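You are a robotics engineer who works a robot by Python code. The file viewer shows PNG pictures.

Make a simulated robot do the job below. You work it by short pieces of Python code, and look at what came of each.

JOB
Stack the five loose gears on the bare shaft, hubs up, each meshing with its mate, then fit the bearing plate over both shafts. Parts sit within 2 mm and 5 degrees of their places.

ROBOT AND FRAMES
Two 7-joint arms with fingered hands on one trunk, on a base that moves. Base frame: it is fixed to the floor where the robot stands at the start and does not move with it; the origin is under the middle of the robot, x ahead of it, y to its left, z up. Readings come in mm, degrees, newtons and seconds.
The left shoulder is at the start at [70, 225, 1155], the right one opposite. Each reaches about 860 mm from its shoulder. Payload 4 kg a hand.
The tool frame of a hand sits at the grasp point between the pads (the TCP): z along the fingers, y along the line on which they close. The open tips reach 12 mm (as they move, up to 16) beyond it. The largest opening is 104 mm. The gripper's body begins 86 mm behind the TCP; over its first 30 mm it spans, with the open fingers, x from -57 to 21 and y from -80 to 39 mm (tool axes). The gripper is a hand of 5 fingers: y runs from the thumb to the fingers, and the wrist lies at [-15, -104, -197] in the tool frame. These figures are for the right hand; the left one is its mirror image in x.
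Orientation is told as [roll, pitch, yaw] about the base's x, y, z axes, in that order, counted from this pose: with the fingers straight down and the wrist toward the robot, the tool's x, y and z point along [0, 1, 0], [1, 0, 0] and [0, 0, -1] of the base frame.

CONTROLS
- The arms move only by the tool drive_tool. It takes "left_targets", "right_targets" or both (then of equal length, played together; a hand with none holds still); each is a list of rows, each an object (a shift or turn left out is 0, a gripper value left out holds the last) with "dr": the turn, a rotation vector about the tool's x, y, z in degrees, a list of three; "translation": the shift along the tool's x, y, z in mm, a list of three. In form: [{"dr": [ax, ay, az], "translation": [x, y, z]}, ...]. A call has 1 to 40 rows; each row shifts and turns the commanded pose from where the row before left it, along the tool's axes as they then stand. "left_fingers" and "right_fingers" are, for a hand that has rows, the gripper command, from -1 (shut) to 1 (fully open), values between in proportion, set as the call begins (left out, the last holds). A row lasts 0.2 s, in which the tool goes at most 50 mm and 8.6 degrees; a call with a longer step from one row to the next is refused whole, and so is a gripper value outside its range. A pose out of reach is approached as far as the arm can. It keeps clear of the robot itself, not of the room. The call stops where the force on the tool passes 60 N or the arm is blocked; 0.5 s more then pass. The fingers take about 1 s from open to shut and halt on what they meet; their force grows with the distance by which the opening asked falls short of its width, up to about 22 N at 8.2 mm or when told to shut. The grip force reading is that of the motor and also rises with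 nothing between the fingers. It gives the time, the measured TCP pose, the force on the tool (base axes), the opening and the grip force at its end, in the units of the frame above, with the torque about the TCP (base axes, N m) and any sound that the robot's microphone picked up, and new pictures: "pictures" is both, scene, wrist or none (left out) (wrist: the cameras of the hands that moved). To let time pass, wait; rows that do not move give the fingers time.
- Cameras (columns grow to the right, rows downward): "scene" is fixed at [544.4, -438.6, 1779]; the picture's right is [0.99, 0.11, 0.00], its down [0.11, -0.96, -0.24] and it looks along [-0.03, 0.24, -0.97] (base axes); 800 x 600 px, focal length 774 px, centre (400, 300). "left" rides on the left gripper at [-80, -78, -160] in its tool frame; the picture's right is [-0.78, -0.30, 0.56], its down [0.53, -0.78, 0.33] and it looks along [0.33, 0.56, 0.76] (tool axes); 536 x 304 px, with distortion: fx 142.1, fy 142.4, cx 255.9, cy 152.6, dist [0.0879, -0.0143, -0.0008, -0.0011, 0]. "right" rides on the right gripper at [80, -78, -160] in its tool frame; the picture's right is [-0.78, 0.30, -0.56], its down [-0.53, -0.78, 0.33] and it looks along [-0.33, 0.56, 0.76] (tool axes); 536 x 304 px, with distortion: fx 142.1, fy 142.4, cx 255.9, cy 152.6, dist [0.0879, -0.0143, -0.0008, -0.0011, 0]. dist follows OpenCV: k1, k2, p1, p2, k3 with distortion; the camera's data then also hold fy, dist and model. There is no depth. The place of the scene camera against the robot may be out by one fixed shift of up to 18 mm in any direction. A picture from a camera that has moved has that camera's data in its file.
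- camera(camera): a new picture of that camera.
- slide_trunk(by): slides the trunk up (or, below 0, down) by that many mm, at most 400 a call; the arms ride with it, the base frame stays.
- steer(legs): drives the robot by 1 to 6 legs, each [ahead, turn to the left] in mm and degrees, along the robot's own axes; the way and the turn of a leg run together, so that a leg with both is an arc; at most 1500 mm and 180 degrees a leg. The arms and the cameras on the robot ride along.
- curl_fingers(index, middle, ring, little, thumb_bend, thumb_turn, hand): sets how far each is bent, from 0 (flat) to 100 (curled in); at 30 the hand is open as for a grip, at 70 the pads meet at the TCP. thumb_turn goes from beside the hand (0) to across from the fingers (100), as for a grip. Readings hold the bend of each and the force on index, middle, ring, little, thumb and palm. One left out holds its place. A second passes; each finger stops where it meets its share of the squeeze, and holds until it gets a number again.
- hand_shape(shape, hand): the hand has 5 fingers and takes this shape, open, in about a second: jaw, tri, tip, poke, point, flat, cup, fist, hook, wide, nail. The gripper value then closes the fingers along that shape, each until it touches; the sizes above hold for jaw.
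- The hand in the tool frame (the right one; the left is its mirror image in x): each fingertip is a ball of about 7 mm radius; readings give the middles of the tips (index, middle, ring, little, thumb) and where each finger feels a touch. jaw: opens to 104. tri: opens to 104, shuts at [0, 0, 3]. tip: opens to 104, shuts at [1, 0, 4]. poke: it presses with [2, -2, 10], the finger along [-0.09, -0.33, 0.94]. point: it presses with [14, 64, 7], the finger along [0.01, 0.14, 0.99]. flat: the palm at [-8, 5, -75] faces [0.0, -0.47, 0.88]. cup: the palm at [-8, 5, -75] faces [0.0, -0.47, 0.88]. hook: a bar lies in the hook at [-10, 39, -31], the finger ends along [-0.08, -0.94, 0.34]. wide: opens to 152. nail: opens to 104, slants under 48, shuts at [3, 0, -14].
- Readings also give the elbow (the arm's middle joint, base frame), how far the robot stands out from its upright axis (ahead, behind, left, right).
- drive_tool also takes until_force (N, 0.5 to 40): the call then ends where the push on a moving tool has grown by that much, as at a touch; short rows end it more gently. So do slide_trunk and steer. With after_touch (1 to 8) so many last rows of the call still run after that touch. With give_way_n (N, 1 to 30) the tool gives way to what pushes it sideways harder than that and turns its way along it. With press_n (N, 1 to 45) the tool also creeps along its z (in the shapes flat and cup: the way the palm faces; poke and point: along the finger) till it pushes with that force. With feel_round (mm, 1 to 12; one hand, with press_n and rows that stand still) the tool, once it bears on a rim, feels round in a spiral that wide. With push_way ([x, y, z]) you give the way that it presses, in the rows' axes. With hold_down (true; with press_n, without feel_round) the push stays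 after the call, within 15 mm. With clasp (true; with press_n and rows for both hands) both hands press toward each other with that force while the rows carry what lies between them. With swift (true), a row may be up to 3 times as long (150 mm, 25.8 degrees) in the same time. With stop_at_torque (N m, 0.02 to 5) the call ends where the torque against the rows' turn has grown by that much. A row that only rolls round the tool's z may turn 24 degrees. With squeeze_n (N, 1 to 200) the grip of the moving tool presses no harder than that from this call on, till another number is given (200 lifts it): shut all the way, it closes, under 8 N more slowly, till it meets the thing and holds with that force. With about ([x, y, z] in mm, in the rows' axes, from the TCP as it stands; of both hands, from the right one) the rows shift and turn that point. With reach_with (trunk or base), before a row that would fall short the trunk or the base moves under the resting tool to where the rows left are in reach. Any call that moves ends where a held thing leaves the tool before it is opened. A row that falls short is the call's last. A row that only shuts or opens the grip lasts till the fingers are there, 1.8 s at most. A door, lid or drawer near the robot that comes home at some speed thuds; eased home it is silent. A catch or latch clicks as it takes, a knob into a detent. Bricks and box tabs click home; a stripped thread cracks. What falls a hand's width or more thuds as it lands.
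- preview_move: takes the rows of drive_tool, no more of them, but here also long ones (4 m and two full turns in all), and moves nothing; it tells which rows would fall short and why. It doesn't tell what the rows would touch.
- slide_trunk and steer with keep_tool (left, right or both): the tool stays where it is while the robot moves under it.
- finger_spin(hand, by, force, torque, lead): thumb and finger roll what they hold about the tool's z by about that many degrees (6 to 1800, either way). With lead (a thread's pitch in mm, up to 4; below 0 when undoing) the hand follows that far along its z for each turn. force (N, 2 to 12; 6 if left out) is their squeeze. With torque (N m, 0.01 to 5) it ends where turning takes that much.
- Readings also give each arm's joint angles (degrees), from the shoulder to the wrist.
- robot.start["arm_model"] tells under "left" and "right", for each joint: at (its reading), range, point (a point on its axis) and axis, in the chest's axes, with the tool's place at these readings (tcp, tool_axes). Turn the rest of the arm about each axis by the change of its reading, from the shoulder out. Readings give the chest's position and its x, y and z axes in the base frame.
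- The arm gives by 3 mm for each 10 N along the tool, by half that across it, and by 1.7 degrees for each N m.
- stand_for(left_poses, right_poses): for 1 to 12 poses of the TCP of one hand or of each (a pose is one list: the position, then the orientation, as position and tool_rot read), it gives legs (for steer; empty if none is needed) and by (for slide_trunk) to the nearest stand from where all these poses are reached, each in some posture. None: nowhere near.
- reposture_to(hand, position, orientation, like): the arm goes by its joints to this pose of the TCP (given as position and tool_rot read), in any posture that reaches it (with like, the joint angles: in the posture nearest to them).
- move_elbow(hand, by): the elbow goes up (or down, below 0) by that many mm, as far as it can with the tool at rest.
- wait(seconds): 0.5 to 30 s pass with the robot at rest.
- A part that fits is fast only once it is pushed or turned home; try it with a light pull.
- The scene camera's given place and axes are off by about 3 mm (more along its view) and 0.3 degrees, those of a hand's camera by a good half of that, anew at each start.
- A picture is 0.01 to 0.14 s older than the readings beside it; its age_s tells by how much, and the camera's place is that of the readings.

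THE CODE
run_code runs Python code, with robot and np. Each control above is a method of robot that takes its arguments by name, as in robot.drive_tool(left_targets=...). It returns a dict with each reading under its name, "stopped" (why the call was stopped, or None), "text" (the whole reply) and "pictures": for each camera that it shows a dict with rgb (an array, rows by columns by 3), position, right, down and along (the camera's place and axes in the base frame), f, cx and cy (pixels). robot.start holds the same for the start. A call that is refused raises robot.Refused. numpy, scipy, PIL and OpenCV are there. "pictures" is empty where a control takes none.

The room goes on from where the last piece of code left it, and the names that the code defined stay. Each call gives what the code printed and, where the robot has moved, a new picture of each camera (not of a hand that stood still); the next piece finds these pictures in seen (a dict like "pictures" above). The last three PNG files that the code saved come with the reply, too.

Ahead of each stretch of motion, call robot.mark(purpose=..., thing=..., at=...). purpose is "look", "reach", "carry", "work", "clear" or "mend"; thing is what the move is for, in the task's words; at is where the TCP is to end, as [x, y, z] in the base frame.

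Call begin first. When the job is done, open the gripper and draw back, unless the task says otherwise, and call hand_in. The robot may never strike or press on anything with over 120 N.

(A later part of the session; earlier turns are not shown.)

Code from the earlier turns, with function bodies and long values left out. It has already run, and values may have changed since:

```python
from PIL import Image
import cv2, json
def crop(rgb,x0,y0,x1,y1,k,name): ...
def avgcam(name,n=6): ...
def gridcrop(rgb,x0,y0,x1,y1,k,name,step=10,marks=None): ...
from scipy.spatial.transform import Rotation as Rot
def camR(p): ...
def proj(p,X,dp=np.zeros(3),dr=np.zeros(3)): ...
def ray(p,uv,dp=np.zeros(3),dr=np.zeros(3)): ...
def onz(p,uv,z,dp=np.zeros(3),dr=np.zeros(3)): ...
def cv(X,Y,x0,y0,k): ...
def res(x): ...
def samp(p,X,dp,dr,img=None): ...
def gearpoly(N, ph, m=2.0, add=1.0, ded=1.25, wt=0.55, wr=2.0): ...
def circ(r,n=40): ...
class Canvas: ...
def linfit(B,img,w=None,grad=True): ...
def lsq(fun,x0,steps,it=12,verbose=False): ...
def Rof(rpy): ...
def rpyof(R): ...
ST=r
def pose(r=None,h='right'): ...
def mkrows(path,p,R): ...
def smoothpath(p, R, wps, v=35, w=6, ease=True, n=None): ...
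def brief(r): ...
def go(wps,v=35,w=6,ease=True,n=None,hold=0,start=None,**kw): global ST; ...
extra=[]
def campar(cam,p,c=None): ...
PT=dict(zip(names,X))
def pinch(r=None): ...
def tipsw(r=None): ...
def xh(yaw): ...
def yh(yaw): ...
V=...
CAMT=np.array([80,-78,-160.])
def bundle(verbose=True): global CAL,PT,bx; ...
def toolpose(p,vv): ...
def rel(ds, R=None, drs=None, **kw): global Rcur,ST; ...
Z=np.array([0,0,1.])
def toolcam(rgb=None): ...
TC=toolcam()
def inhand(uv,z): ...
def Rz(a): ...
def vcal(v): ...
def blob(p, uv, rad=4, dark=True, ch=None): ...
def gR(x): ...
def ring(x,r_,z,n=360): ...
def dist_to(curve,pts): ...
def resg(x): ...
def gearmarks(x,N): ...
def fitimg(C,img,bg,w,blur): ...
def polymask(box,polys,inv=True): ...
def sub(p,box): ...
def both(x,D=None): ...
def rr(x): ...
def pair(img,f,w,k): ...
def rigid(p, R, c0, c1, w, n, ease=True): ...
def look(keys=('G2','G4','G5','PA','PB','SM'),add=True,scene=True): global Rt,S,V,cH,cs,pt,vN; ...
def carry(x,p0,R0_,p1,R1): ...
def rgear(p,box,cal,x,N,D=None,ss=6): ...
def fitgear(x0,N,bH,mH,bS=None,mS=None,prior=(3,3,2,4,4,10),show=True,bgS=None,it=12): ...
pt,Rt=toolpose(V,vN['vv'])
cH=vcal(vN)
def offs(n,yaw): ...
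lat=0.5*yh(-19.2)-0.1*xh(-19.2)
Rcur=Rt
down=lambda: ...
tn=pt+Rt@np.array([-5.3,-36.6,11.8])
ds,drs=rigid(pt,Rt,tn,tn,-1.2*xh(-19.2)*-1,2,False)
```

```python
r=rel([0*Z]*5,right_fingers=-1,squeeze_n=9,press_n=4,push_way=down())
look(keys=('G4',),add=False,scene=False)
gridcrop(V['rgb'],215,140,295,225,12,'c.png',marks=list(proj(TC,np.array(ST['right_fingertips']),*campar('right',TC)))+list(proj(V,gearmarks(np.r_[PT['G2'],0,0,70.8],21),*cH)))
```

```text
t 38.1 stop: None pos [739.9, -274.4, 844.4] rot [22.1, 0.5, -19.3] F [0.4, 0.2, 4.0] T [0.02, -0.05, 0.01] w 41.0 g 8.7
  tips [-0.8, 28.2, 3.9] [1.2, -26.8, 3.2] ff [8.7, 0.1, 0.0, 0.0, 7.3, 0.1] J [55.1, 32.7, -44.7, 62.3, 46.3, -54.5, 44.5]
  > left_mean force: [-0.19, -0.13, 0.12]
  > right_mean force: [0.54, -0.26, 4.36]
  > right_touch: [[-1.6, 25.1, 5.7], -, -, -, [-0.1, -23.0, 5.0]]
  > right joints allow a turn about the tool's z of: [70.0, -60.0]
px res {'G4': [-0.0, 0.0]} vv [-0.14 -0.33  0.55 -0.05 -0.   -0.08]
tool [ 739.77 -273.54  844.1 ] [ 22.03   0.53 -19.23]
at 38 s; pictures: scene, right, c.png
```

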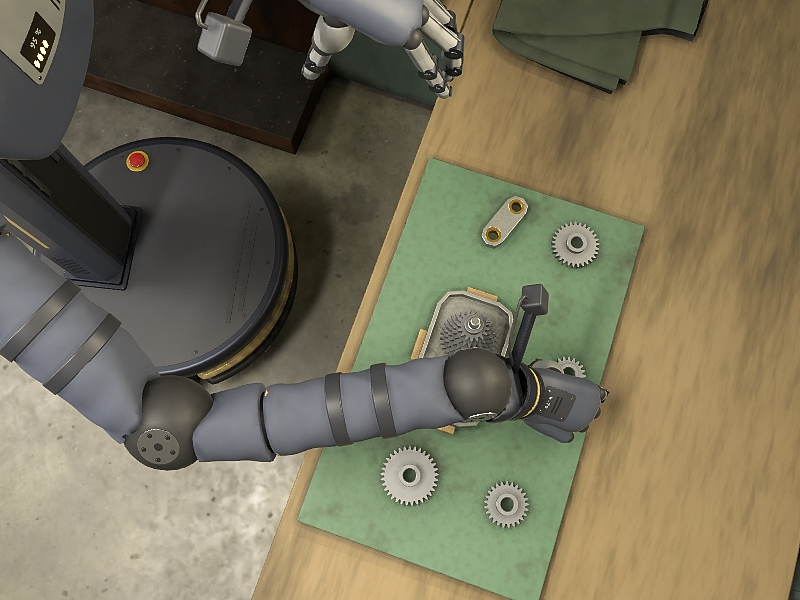

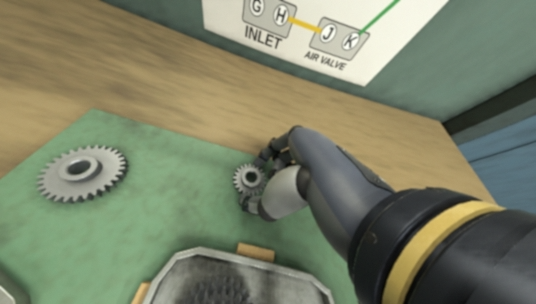

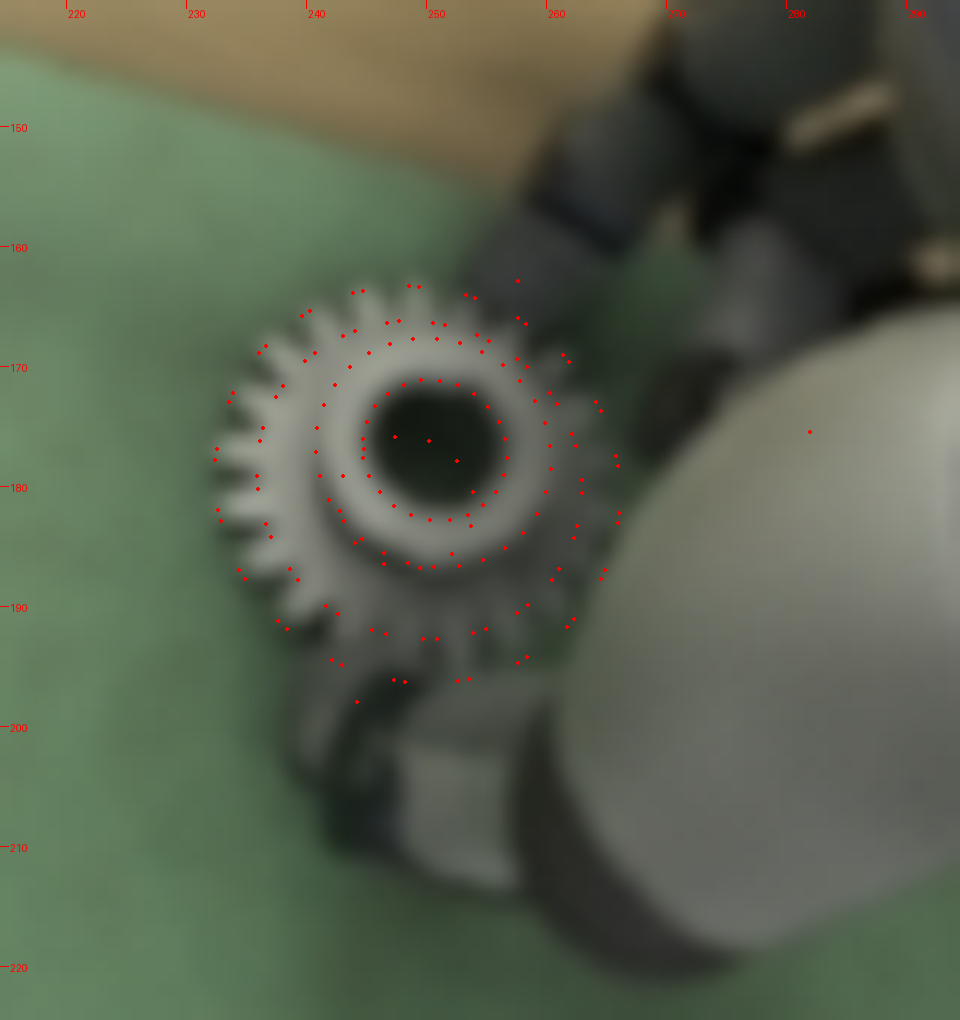

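```python
Rcur=Rt; ptp,Rtp=pt,Rt; xprev=np.r_[PT['G2'],0,0,70.8]
robot.mark(purpose="carry",thing="gear with 21 teeth",at=[602,-290,872])
r=rel([2*Z,3*Z,4*Z,0*Z,0*Z])
look(keys=('G4',),add=False,scene=False); xe=carry(xprev,ptp,Rtp,pt,Rt); print(xe)
gridcrop(V['rgb'],215,140,295,225,12,'c.png',marks=list(proj(TC,np.array(ST['right_fingertips']),*campar('right',TC)))+list(proj(V,gearmarks(xe,21),*cH)))
```

```text
t 39.7 stop: None pos [739.0, -272.5, 850.9] rot [21.9, 0.8, -19.2] F [-0.1, -0.1, -0.6] T [-0.01, 0.0, 0.0] w 33.7 g 3.4
  tips [-0.1, 23.6, 4.0] [-0.3, -22.7, 2.5] ff [3.4, 0.0, 0.0, 0.0, 3.8, 0.0] J [55.6, 32.8, -44.5, 62.9, 46.4, -55.7, 44.8]
  > left_mean force: [0.02, -0.2, -0.19]
  > right_mean force: [0.17, -0.08, -0.23]
  > right_touch: [[-1.4, 19.5, 3.5], -, -, -, [-0.2, -21.1, 6.7]]
  > right joints allow a turn about the tool's z of: [70.0, -60.0]
px res {'G4': [-0.0, -0.0]} vv [-0.46  0.3   0.62  0.02  0.    0.  ]
tool [ 739.76 -272.72  850.45] [ 21.92   0.8  -19.22]
[ 739.77 -268.4   857.45   -0.01    0.29   70.82]
at 40 s; pictures: scene, right, c.png
```

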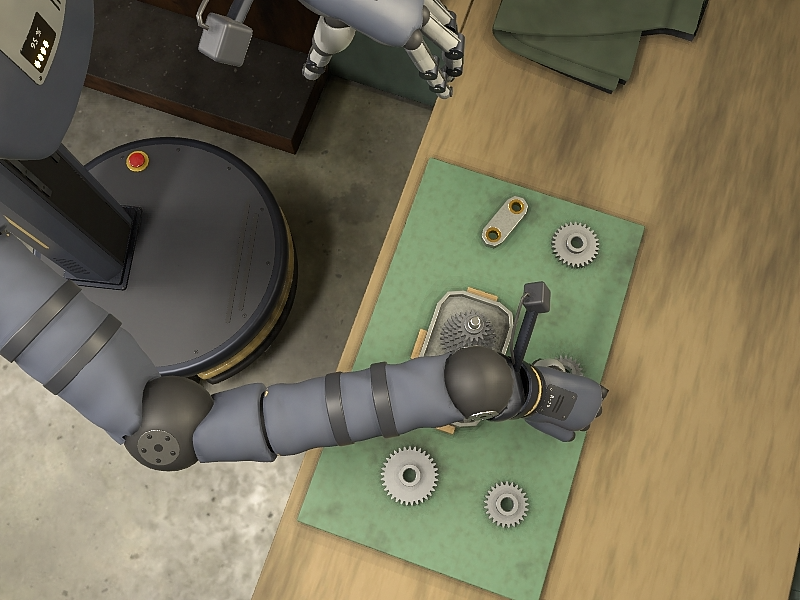

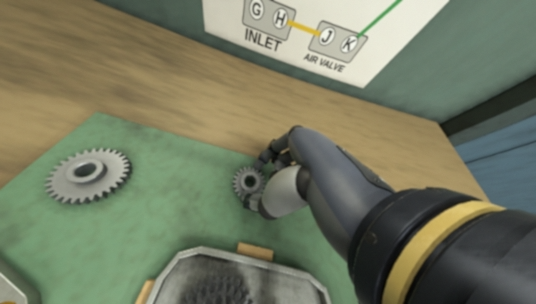

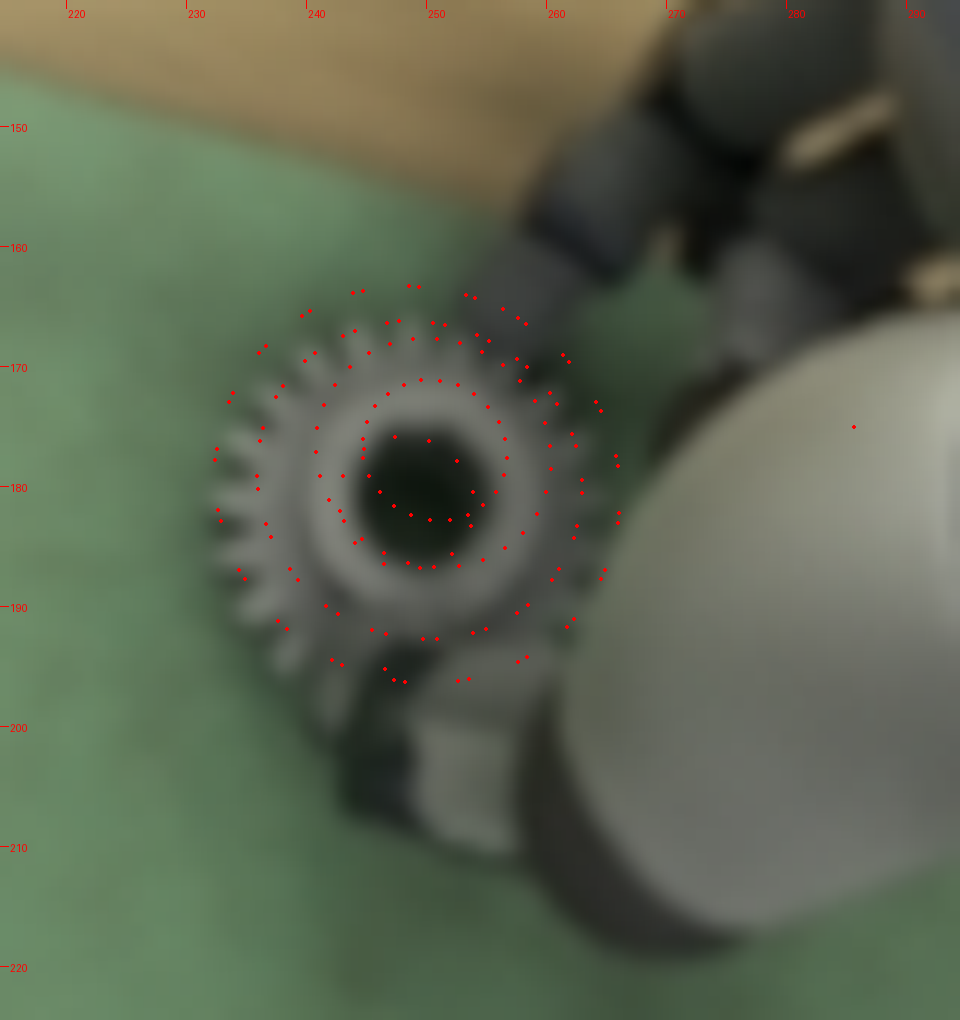

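```python
robot.mark(purpose="mend",thing="gear with 21 teeth",at=[740,-270,842])
Rcur=Rt; p0=pt.copy()
r=rel([0*Z,0*Z,0*Z],right_fingers=0.08)
Rg=Rof([0,0.5,-19.2]); tgt=np.r_[PT['G2'][:2],878]
r=go([(p0+12*Z,Rof([17,0.7,-19.2])),(tgt,Rg)],v=14,w=6,start=(p0,Rcur))
Rcur=Rg
ST=robot.hand_shape(shape='tri',hand='right'); brief(ST); print(ST['right_fingertips'],ST['right_bend'])
look(keys=('G2','G4'),add=False)
gridcrop(V['rgb'],195,120,315,240,8,'c.png',marks=list(proj(TC,np.array(ST['right_fingertips']),*campar('right',TC)))+list(proj(V,gearmarks(np.r_[PT['G2'],0,0,70.8],21),*cH)))
gridcrop(S['rgb'],520,330,640,450,8,'b.png')
```

```text
t 41.5 stop: None pos [739.1, -272.8, 851.4] rot [21.9, 0.7, -19.2] F [-0.6, 0.1, 0.3] T [0.0, 0.03, 0.03] w 55.3 g 0.2
  tips [-0.2, 35.2, 4.0] [-0.4, -35.9, 2.6] ff [0.1, 0.0, 0.1, 0.0, 0.0, 0.0] J [55.6, 32.8, -44.5, 62.9, 46.4, -55.6, 44.8]
  > left_mean force: [-0.06, -0.18, 0.1]
  > right_mean force: [0.15, -0.02, -0.16]
  > right joints allow a turn about the tool's z of: [70.0, -60.0]
t 43.0 stop: None pos [739.4, -268.6, 878.7] rot [-0.2, 0.5, -19.1] F [-0.3, 0.5, 0.0] T [0.01, 0.01, 0.02] w 55.7 g 0.1
  tips [-0.2, 35.2, 4.0] [-0.4, -35.9, 2.6] ff [0.0, 0.0, 0.0, 0.0, 0.0, 0.0] J [65.4, 26.8, -53.9, 60.5, 33.3, -72.2, 45.4]
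  > right joints allow a turn about the tool's z of: [50.0, -70.0]
t 43.9 stop: None pos [739.5, -268.2, 878.7] rot [0.1, 0.6, -19.1] F [0.8, -0.1, 0.3] T [-0.04, -0.05, -0.01] w 101.4 g 0.2
  tips [9.4, 56.8, 3.0] [-0.5, -59.2, 2.1] ff [0.1, 0.1, 0.1, 0.1, 0.0, 0.1] J [65.4, 26.7, -53.8, 60.2, 33.5, -72.0, 45.3]
[[9.4, 56.8, 3.0], [-8.5, 52.3, 4.9], [-25.1, -7.1, -55.1], [-36.3, -7.9, -61.7], [-0.5, -59.2, 2.1]] [31.0, 35.0, 95.0, 96.0, 33.0, 97.0]
px res {'G2': [0.3, -1.3], 'G4': [-0.0, 0.2]} vv [-1.25 -1.63  1.06 -0.05 -0.05  0.24]
tool [ 740.22 -270.87  878.52] [ -0.09   0.57 -18.85]
at 44 s; pictures: scene, right, c.png, b.png
```

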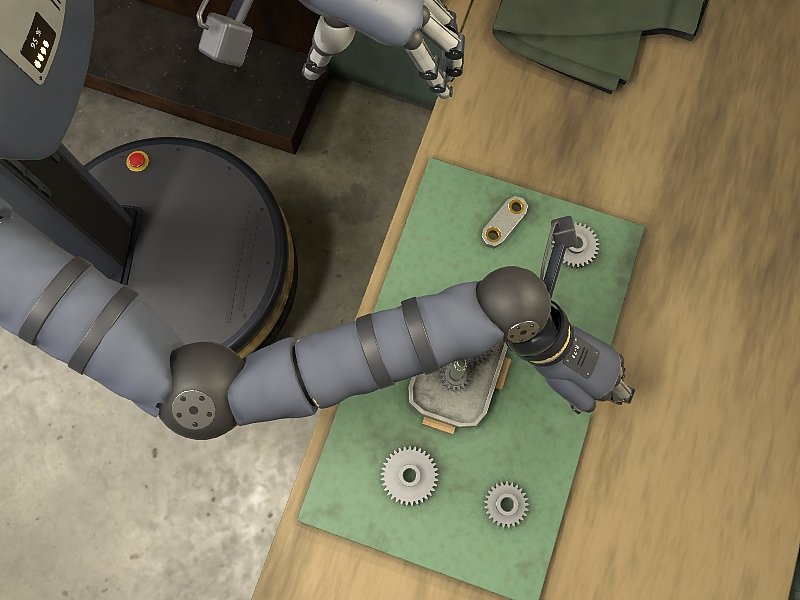

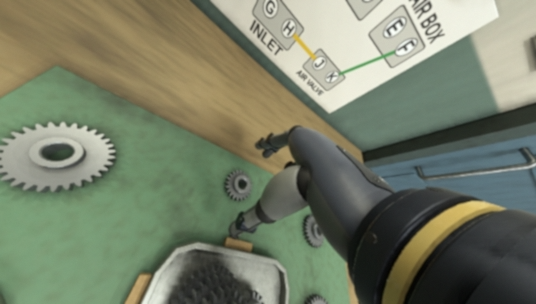

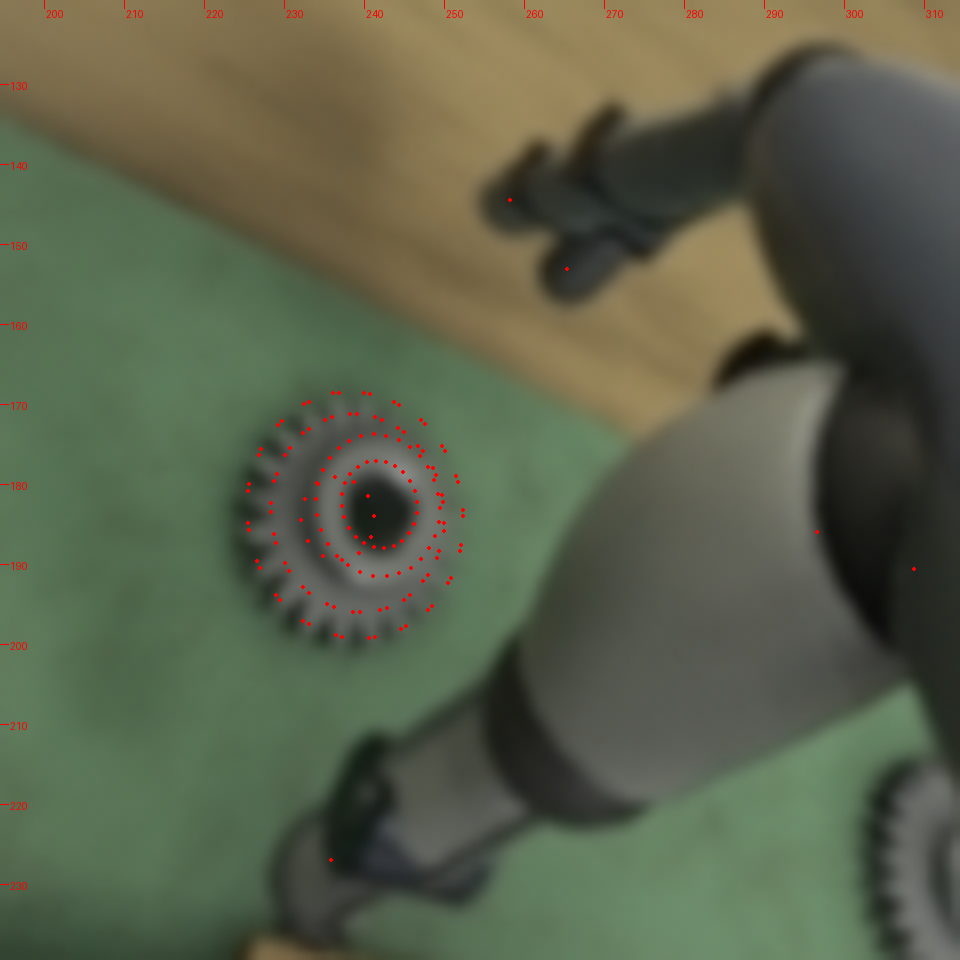

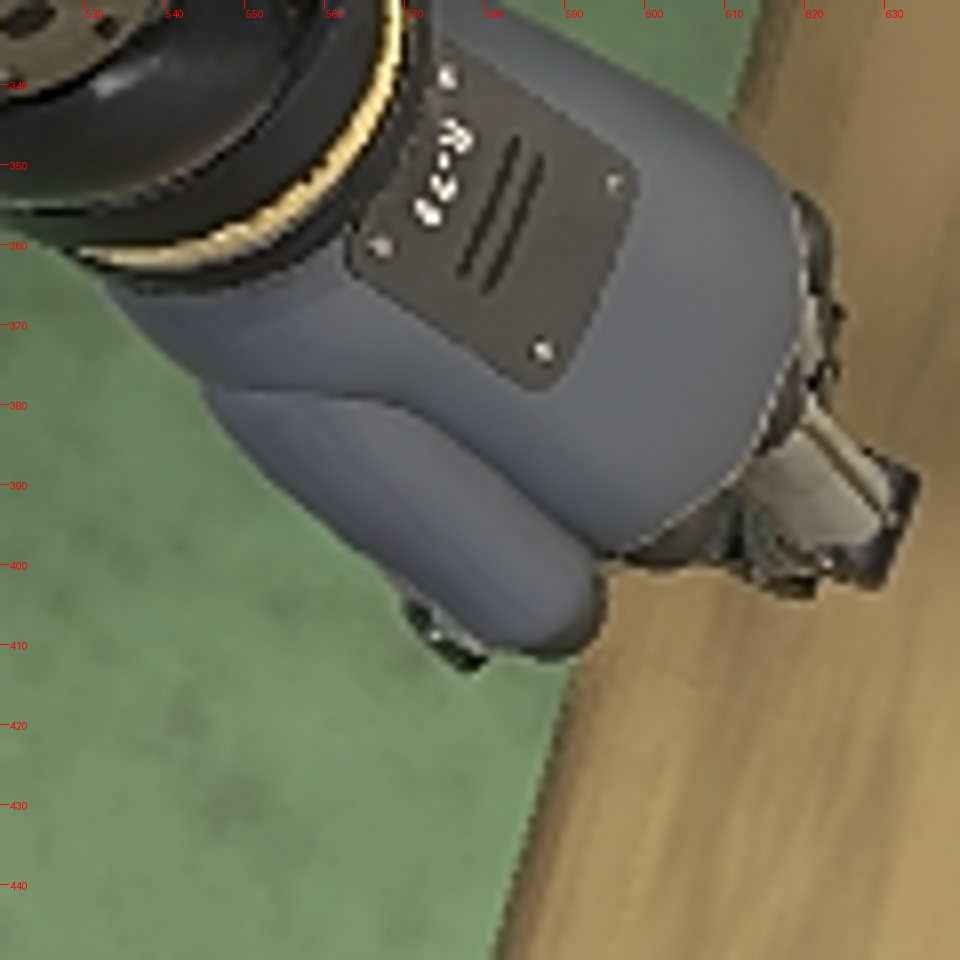

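```python
extra[:]=[lambda Xp:[(Xp['G1'][2]-848.5)/0.7,(np.linalg.norm(Xp['SM']-Xp['SB'])-50)/0.15]]
bundle()
look(keys=('G4',),add=False)
def boxof(p,cal,x,N,m=4):
    uv=proj(p,np.vstack([ring(x,N+2,-7.5,24),ring(x,N+2,-17,24)]),*cal); a=np.floor(uv.min(0)-m).astype(int); b=np.ceil(uv.max(0)+m).astype(int)
    return (max(a[0],0),max(a[1],0),min(b[0],p['rgb'].shape[1]),min(b[1],p['rgb'].shape[0]))
def fitflat(x0,N,masks=(),free=(0,1,5),name='a.png',p=None,cal=None,blur=0.95):
    p=V if p is None else p; cal=cH if cal is None else cal
    box=boxof(p,cal,x0,N); w=polymask(box,masks); img=sub(p,box); free=list(free)
    def f(y):
        x=x0.copy(); x[free]=y; return fitimg(rgear(p,box,cal,x,N),img,None,w,blur)
    st=np.array([.25,.25,.5,1.2,1.2,17/N])[free]
    y,e=lsq(lambda y:f(y)[0],x0[free],st)
    # try the other tooth phases too
    if 5 in free:
        k=free.index(5); c=[]
        for dph in np.arange(0,1,1/6)*360/N:
            y2=y.copy(); y2[k]+=dph-180/N; c.append((np.mean(f(y2)[0]**2),y2))
        y,e=lsq(lambda y:f(y)[0],min(c,key=lambda a:a[0])[1],st)
    x=x0.copy(); x[free]=y; print('fit',x,'rms',e)
    Image.fromarray(pair(img,f(y)[1],w,int(600/(box[2]-box[0])))).save(name); return x
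x4=fitflat(np.r_[PT['G4'],0,0,80.85],29,name='b.png'); print(x4[:3]-PT['G4'])
x=fitflat(np.r_[PT['G2']-2.5*yh(-19),0,0,70.8],21)
d=x[:3]-pt; print('gear from TCP',d@xh(-19.2),d@yh(-19.2),d[2])
```

```text
G1 [ 539.52 -163.09  848.81] +- [1.25 1.23 0.65]
G2 [ 740.23 -269.42  848.85] +- [1.3  1.21 0.69]
G3 [ 676.6  -432.88  848.96] +- [1.37 1.34 0.7 ]
G4 [741.7  -98.05 848.81] +- [1.3  1.2  0.69]
G5 [ 558.31 -411.88  848.76] +- [1.33 1.35 0.69]
PA [661.88 -55.28 843.04] +- [1.29 1.21 0.77]
PB [634.83 -97.19 843.1 ] +- [1.27 1.2  0.78]
SM [ 613.72 -238.6   945.8 ] +- [1.2  1.17 0.68]
SB [ 602.64 -287.27  945.74] +- [1.22 1.18 0.67]
[[ 8.34 -1.1  15.84 -0.23  0.05 -0.33]
 [ 2.41  0.51  1.89  0.25 -0.08 -0.12]
 [-0.44  0.66  0.2   0.09 -0.08 -0.05]] cost 37.37976289569863 d 49.91249249059483 ang 77.1763372863741
right [ 0.27  0.51 -0.52  0.04 -0.01  0.05] {'G2': [0.0, 0.1], 'G4': [0.1, 0.1], 'G5': [0.1, -0.1], 'PA': [-0.1, -0.1], 'PB': [0.1, 0.0], 'SM': [-0.0, 0.1]}
right [ 0.14  1.26 -0.03  0.03  0.02 -0.06] {'G2': [0.2, 0.0], 'G4': [0.1, 0.0], 'G5': [0.1, -0.1], 'PA': [-0.1, -0.1], 'PB': [-0.0, -0.0], 'SM': [-0.2, 0.1]}
right [-0.44  0.55  0.59  0.   -0.04 -0.18] {'G2': [0.0, 0.1], 'G4': [0.2, -0.1], 'PA': [-0.2, -0.0], 'PB': [0.1, -0.0], 'SM': [0.0, -0.1], 'SB': [-0.2, 0.1]}
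px res {'G4': [0.0, 0.0]} vv [-0.73 -1.02  0.18  0.06 -0.07 -0.  ]
tool [ 740.37 -270.24  877.52] [ -0.01   0.57 -19.11]
fit [742.45 -98.3  848.81   0.     0.    80.91] rms 10.66041827105183
[ 0.75 -0.25  0.  ]
fit [ 737.66 -268.46  848.85    0.      0.     71.31] rms 6.39230971598509
gear from TCP 0.7838191333746836 -3.13948884014035 -28.662981666804626
at 44 s; pictures: b.png, a.png
```

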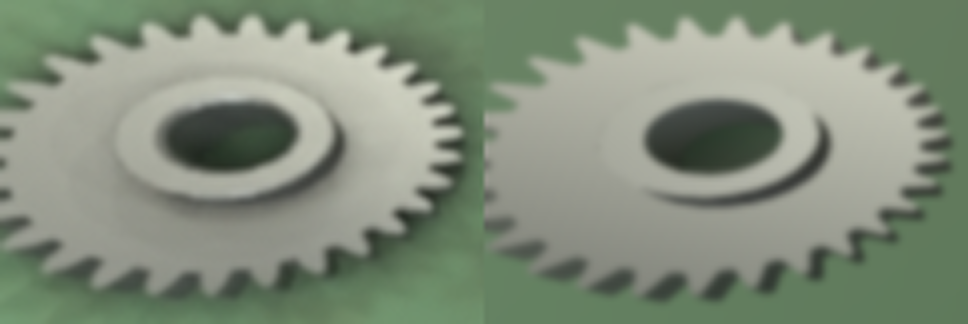

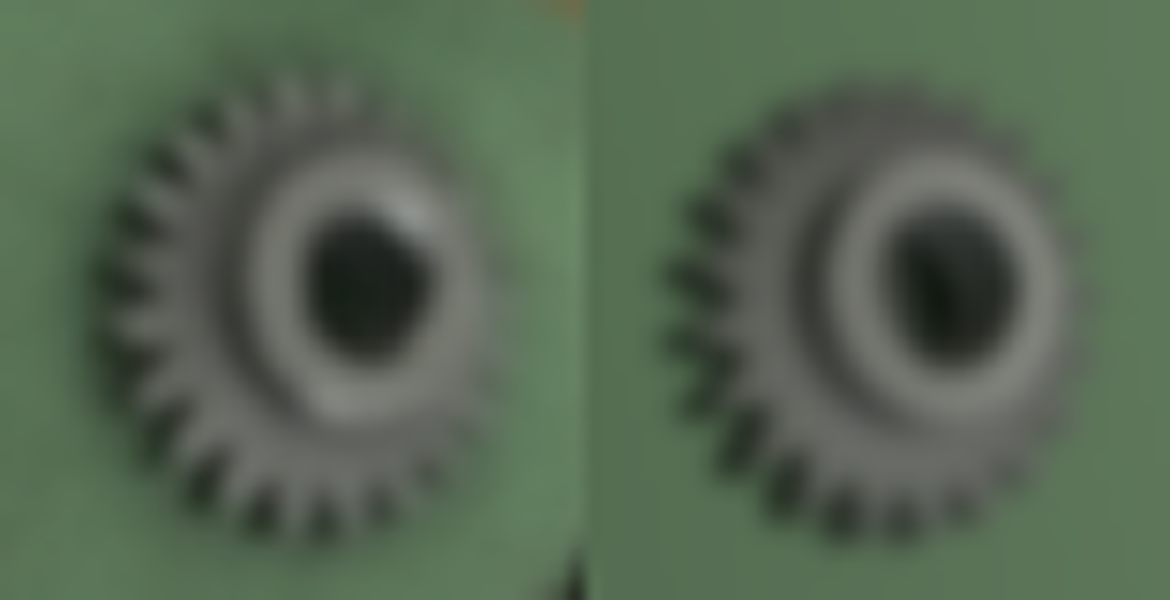

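```python
g2=x.copy(); yaw=-14.4; Rg=Rof([0,0.6,yaw])
tgt=np.r_[g2[:2],854]-Rg@np.array([-0.2,-0.8,0])
r=go([(tgt+10*Z,Rg),(tgt,Rg)],v=7,start=(pt,Rt),right_fingers=0.03,hold=1); print(ST['right_fingertips'])
Rcur=Rg
look(keys=('G4',),add=False,scene=False)
x=fitflat(g2,21,masks=[[(236,200),(242,196.5),(250,198),(262,197),(275,170),(290,170),(290,230),(230,230)],[(247,150),(248,164),(258,171),(270,171),(270,150)]])
d=x[:3]-pt; print('gear from TCP',d@xh(yaw),d@yh(yaw),d[2])
gridcrop(V['rgb'],215,140,295,225,12,'c.png',marks=list(proj(TC,np.array(ST['right_fingertips']),*campar('right',TC)))+list(proj(V,gearmarks(x,21),*cH)))
```

```text
t 45.6 stop: None pos [738.1, -267.1, 854.4] rot [0.0, 0.7, -14.6] F [-0.3, 0.0, -0.1] T [0.02, -0.04, 0.02] w 52.6 g 0.1
  tips [8.5, 33.4, 3.8] [-0.1, -34.0, 3.4] ff [0.0, 0.0, 0.0, 0.0, 0.0, 0.1] J [63.3, 27.1, -53.8, 59.5, 34.9, -67.7, 40.9]
  > right joints allow a turn about the tool's z of: [60.0, -60.0]
[[8.5, 33.4, 3.8], [-9.4, 33.1, 3.7], [-25.3, -7.1, -56.0], [-36.7, -8.6, -62.1], [-0.1, -34.0, 3.4]]
px res {'G4': [0.0, -0.0]} vv [ 0.16  0.03 -0.58  0.12  0.04 -0.08]
tool [ 739.12 -268.76  854.83] [ -0.03   0.62 -14.57]
fit [ 737.82 -268.53  848.85    0.      0.     71.8 ] rms 8.022373576825625
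gear from TCP -0.09753416748183344 -1.3248188379672665 -5.976128676792996
at 46 s; pictures: scene, right, a.png, c.png
```

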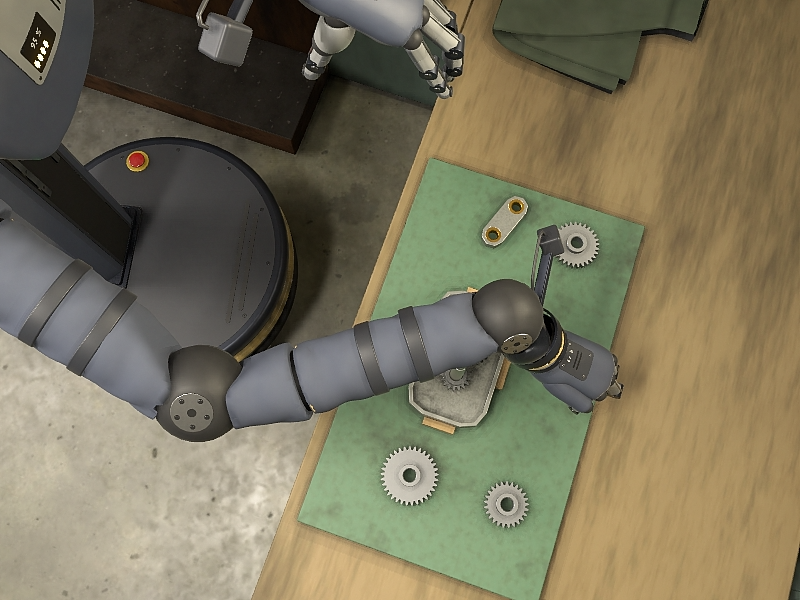

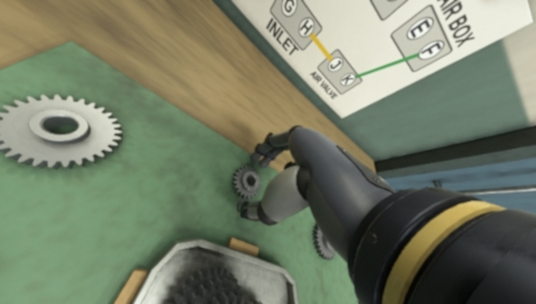

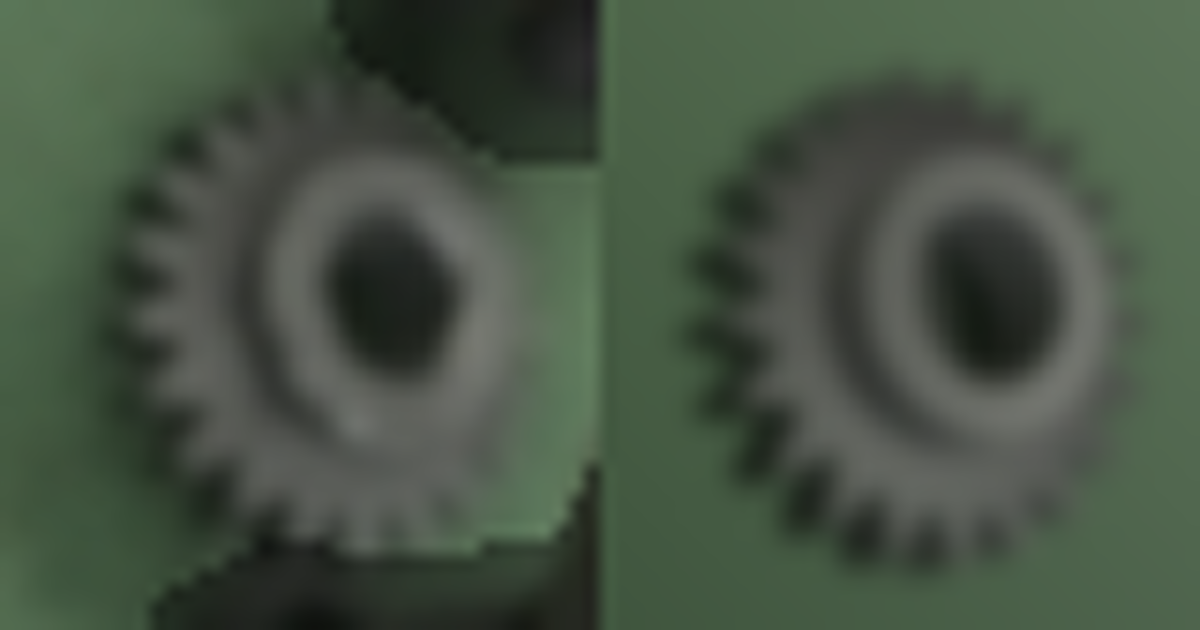

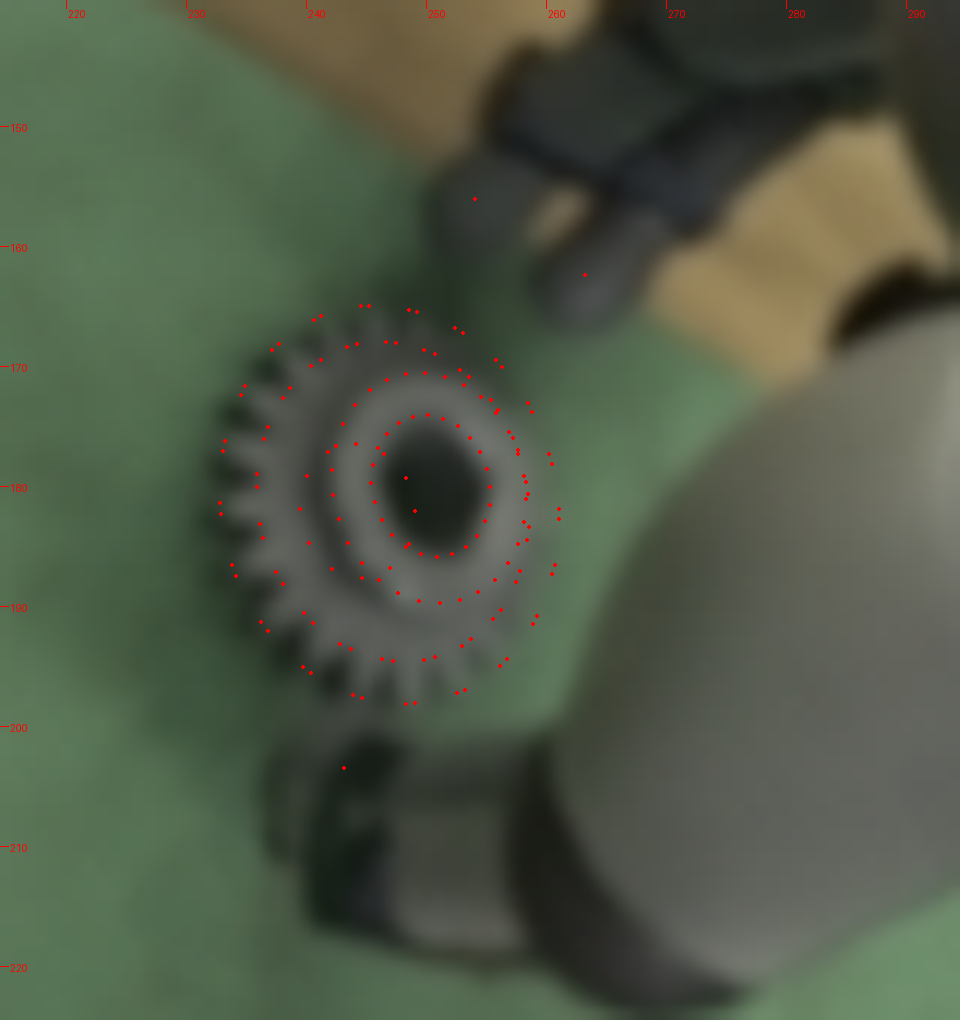

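```python
Rcur=Rt; lat=-1.3*yh(yaw)+0.2*xh(yaw)
r=rel([lat-3*Z,-3*Z,-2*Z]+[-1*Z]*8,drs=[-0.35*xh(yaw)]+[0*Z]*10,until_force=4)
Rcur=Rof([0,0.25,-14.55])
r=rel([0*Z]*3,press_n=5,push_way=down()); print(ST['right_fingertips'])
```

```text
t 48.2 stop: stopped in row 11 (right hand): the force on the tool changed by as much as was asked; the commanded pose now lies on the row's line, as far along as the tool got pos [737.2, -266.8, 844.3] rot [0.2, -0.2, -14.5] F [0.2, 0.7, 0.1] T [0.01, -0.03, 0.02] w 53.1 g 0.0
  tips [9.1, 33.8, 4.5] [-0.1, -34.0, 3.4] ff [0.5, 0.3, 0.0, 0.1, 0.0, 0.0] J [61.7, 27.4, -53.8, 60.3, 33.7, -66.1, 42.0]
  > right_touch: [[13.0, 36.7, 11.6], -, -, -, -]
  > right joints allow a turn about the tool's z of: [60.0, -60.0]
  > stopped in row 11 (right hand): the force on the tool changed by as much as was asked; the commanded pose now lies on the row's line, as far along as the tool got
t 49.3 stop: None pos [737.2, -267.3, 844.4] rot [0.1, -0.2, -14.5] F [0.6, -0.1, 6.3] T [-0.03, 0.06, -0.03] w 53.8 g 0.1
  tips [9.1, 33.8, 4.5] [-0.6, -35.1, 3.1] ff [0.0, 2.3, 0.1, 0.0, 3.7, 0.0] J [61.8, 27.3, -53.8, 60.0, 33.6, -66.1, 41.8]
  > left_mean force: [0.11, 0.03, 0.06]
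  > right_mean force: [0.55, -0.26, 3.59]
  > right_touch: [-, [-12.1, 32.7, 11.5], -, -, [3.8, -39.1, 11.9]]
  > right joints allow a turn about the tool's z of: [60.0, -60.0]
[[9.1, 33.8, 4.5], [-7.8, 34.2, 4.8], [-25.1, -6.4, -55.0], [-36.7, -8.6, -62.1], [-0.6, -35.1, 3.1]]
at 49 s; pictures: scene, right
```

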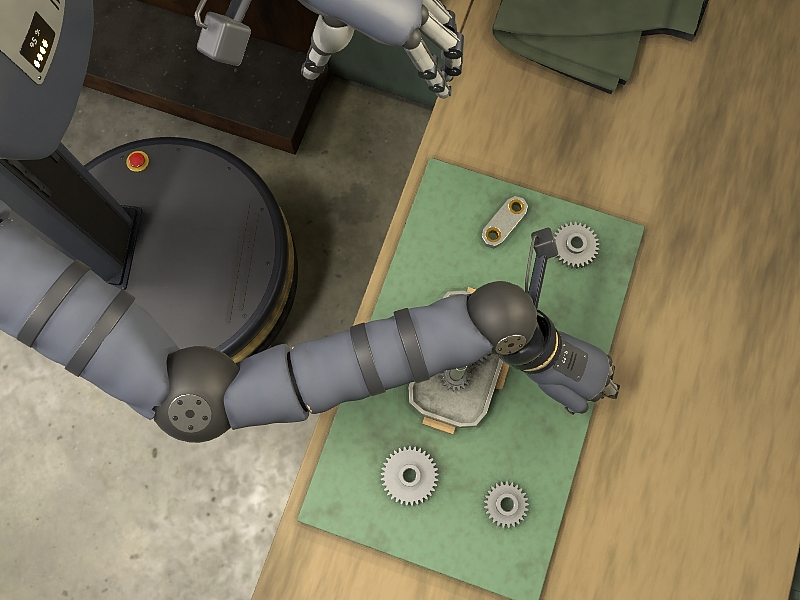

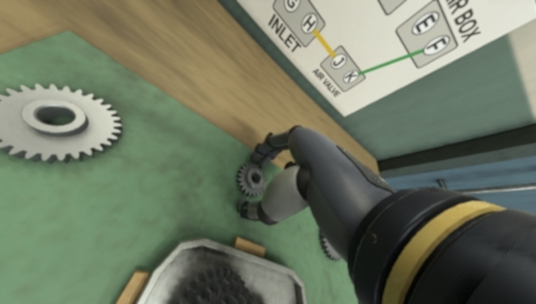

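```python
r=rel([0*Z]*5,right_fingers=-1,squeeze_n=9,press_n=4,push_way=down()); print(ST['right_fingertips'])
look(keys=('G4',),add=False,scene=False)
def fmask():
    # polygons over the fingers in the hand picture, from the tips as read
    T=np.array(ST['right_fingertips']); out=[]
    for i,back in [(0,(3,12,-22)),(1,(0,12,-22)),(4,(0,-16,-20))]:
        P=[]
        for a,rad in [(T[i],8.0),(T[i]+back,10.5)]+([(T[i]+(0,-20,-45),17)] if i==4 else []):
            uv=proj(TC,a,*campar('right',TC))[0]; P.append(uv+circ(rad*146/np.linalg.norm(a-CAMT),16))
        out.append(cv2.convexHull(np.vstack(P).astype(np.float32))[:,0])
    out.append([(260,200),(263,187),(269,177),(278,169),(290,165),(300,165),(300,230),(260,225)])
    return out
x=fitflat(g2,21,masks=fmask()); ptp,Rtp=pt,Rt; xprev=x.copy()
d=x[:3]-pt; print('gear from TCP',d@xh(yaw),d@yh(yaw),d[2])
gridcrop(V['rgb'],215,140,295,225,12,'c.png',marks=list(proj(TC,np.array(ST['right_fingertips']),*campar('right',TC)))+list(proj(V,gearmarks(x,21),*cH)))
```

```text
t 50.8 stop: None pos [737.5, -266.9, 844.4] rot [0.1, 0.3, -14.5] F [-0.1, -0.1, 3.3] T [-0.04, -0.06, -0.02] w 38.6 g 9.1
  tips [8.8, 25.8, 4.3] [-0.2, -27.9, 2.7] ff [3.8, 6.6, 0.0, 0.0, 8.4, 0.0] J [62.0, 27.1, -53.7, 59.7, 33.9, -66.3, 41.5]
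  > left_mean force: [0.06, 0.04, -0.27]
  > right_mean force: [0.4, -0.1, 4.37]
  > right_touch: [[7.4, 22.8, 6.3], [-9.7, 23.3, 5.3], -, -, [1.1, -22.7, 4.2]]
  > right joints allow a turn about the tool's z of: [60.0, -60.0]
[[8.8, 25.8, 4.3], [-9.1, 26.9, 3.6], [-25.5, -6.3, -58.6], [-35.8, -7.3, -63.8], [-0.2, -27.9, 2.7]]
px res {'G4': [0.0, 0.0]} vv [-0.05 -0.41  0.19  0.07 -0.03 -0.  ]
tool [ 737.76 -268.03  843.57] [  0.07   0.24 -14.48]
fit [ 736.46 -268.29  848.85    0.      0.     70.05] rms 6.481656148539077
gear from TCP -0.5797422317885763 -1.1868693564968258 5.28422691824926
at 51 s; pictures: scene, right, a.png, c.png
```

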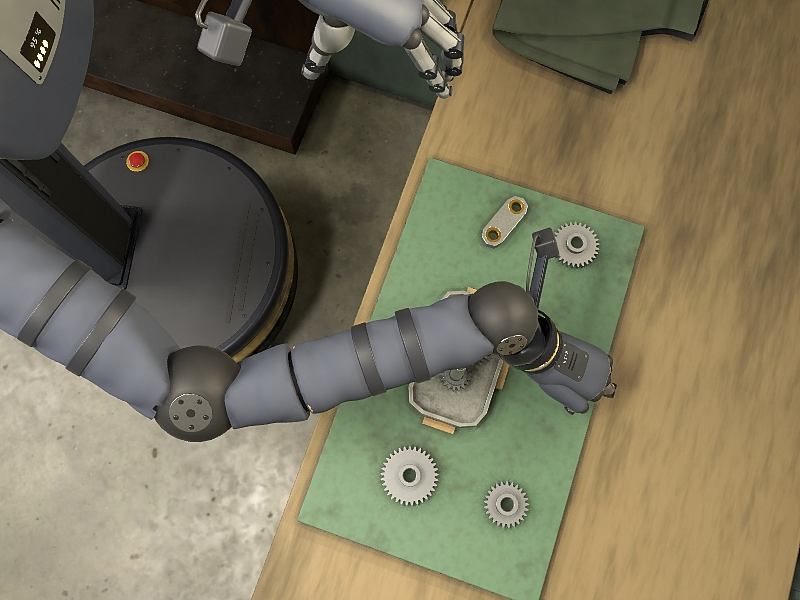

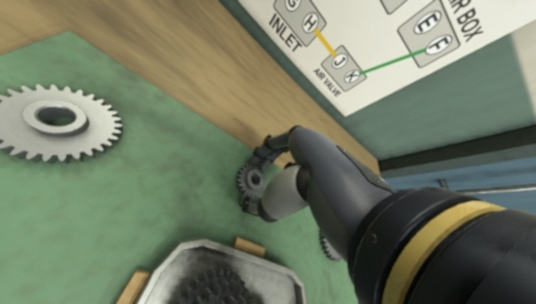

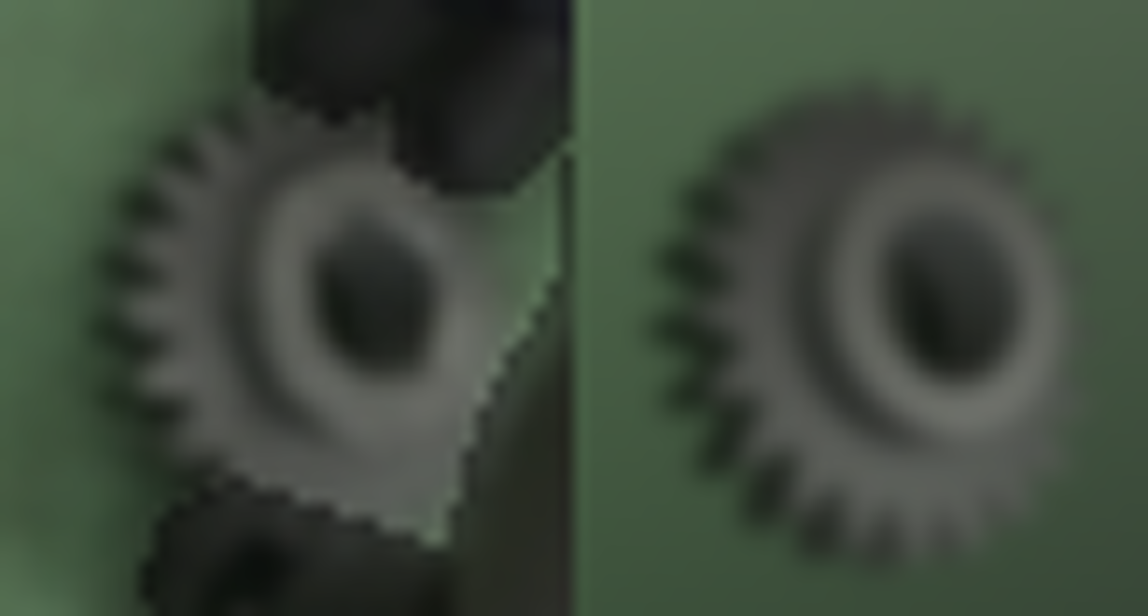

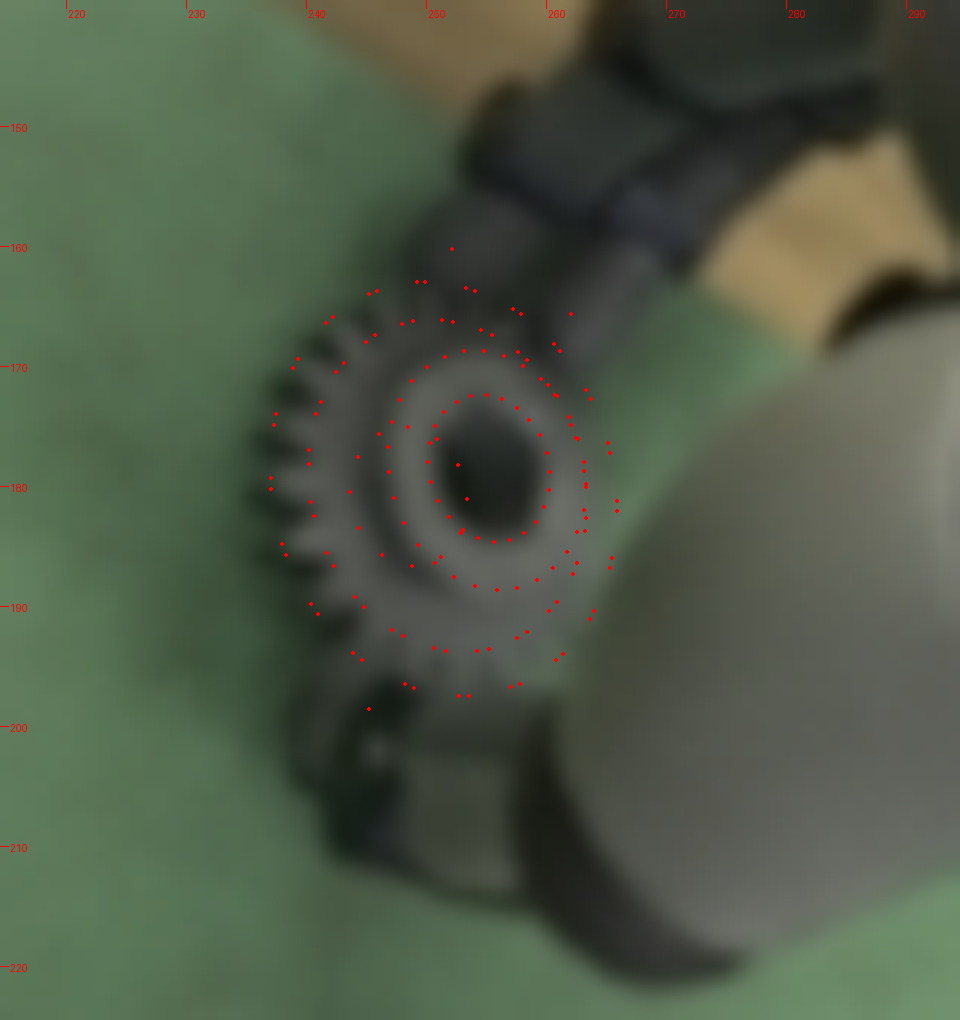

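```python
Rcur=Rt
robot.mark(purpose="carry",thing="gear with 21 teeth",at=[602,-287,874])
r=rel([2*Z,3*Z,4*Z,0*Z,0*Z]); print(ST['right_fingertips'])
look(keys=('G4',),add=False,scene=False); xe=carry(xprev,ptp,Rtp,pt,Rt); print(xe)
gridcrop(V['rgb'],215,140,295,225,12,'c.png',marks=list(proj(TC,np.array(ST['right_fingertips']),*campar('right',TC)))+list(proj(V,gearmarks(xe,21),*cH)))
```

```text
t 52.2 stop: None pos [736.9, -265.8, 851.0] rot [0.1, 0.4, -14.6] F [-0.1, 0.3, -1.2] T [0.03, 0.0, 0.0] w 37.6 g 9.6
  tips [8.1, 25.0, 4.2] [-0.2, -27.9, 2.7] ff [3.5, 5.0, 0.1, 0.0, 9.0, 0.0] J [62.4, 27.3, -53.5, 60.3, 34.1, -67.3, 41.4]
  > left_mean force: [0.02, -0.19, 0.24]
  > right_mean force: [0.19, -0.02, -0.98]
  > right_touch: [[7.0, 21.0, 4.2], [-9.8, 22.5, 4.8], -, -, [-0.1, -22.3, 3.7]]
  > right joints allow a turn about the tool's z of: [60.0, -60.0]
[[8.1, 25.0, 4.2], [-9.1, 26.9, 3.6], [-25.3, -4.3, -65.5], [-37.3, -5.8, -71.2], [-0.2, -27.9, 2.7]]
px res {'G4': [0.0, 0.0]} vv [-1.06 -0.47  0.13  0.14 -0.03 -0.04]
tool [ 737.69 -267.79  849.81] [  0.02   0.36 -14.54]
[ 736.41 -268.05  855.1    -0.02    0.13   70.  ]
at 52 s; pictures: scene, right, c.png
```

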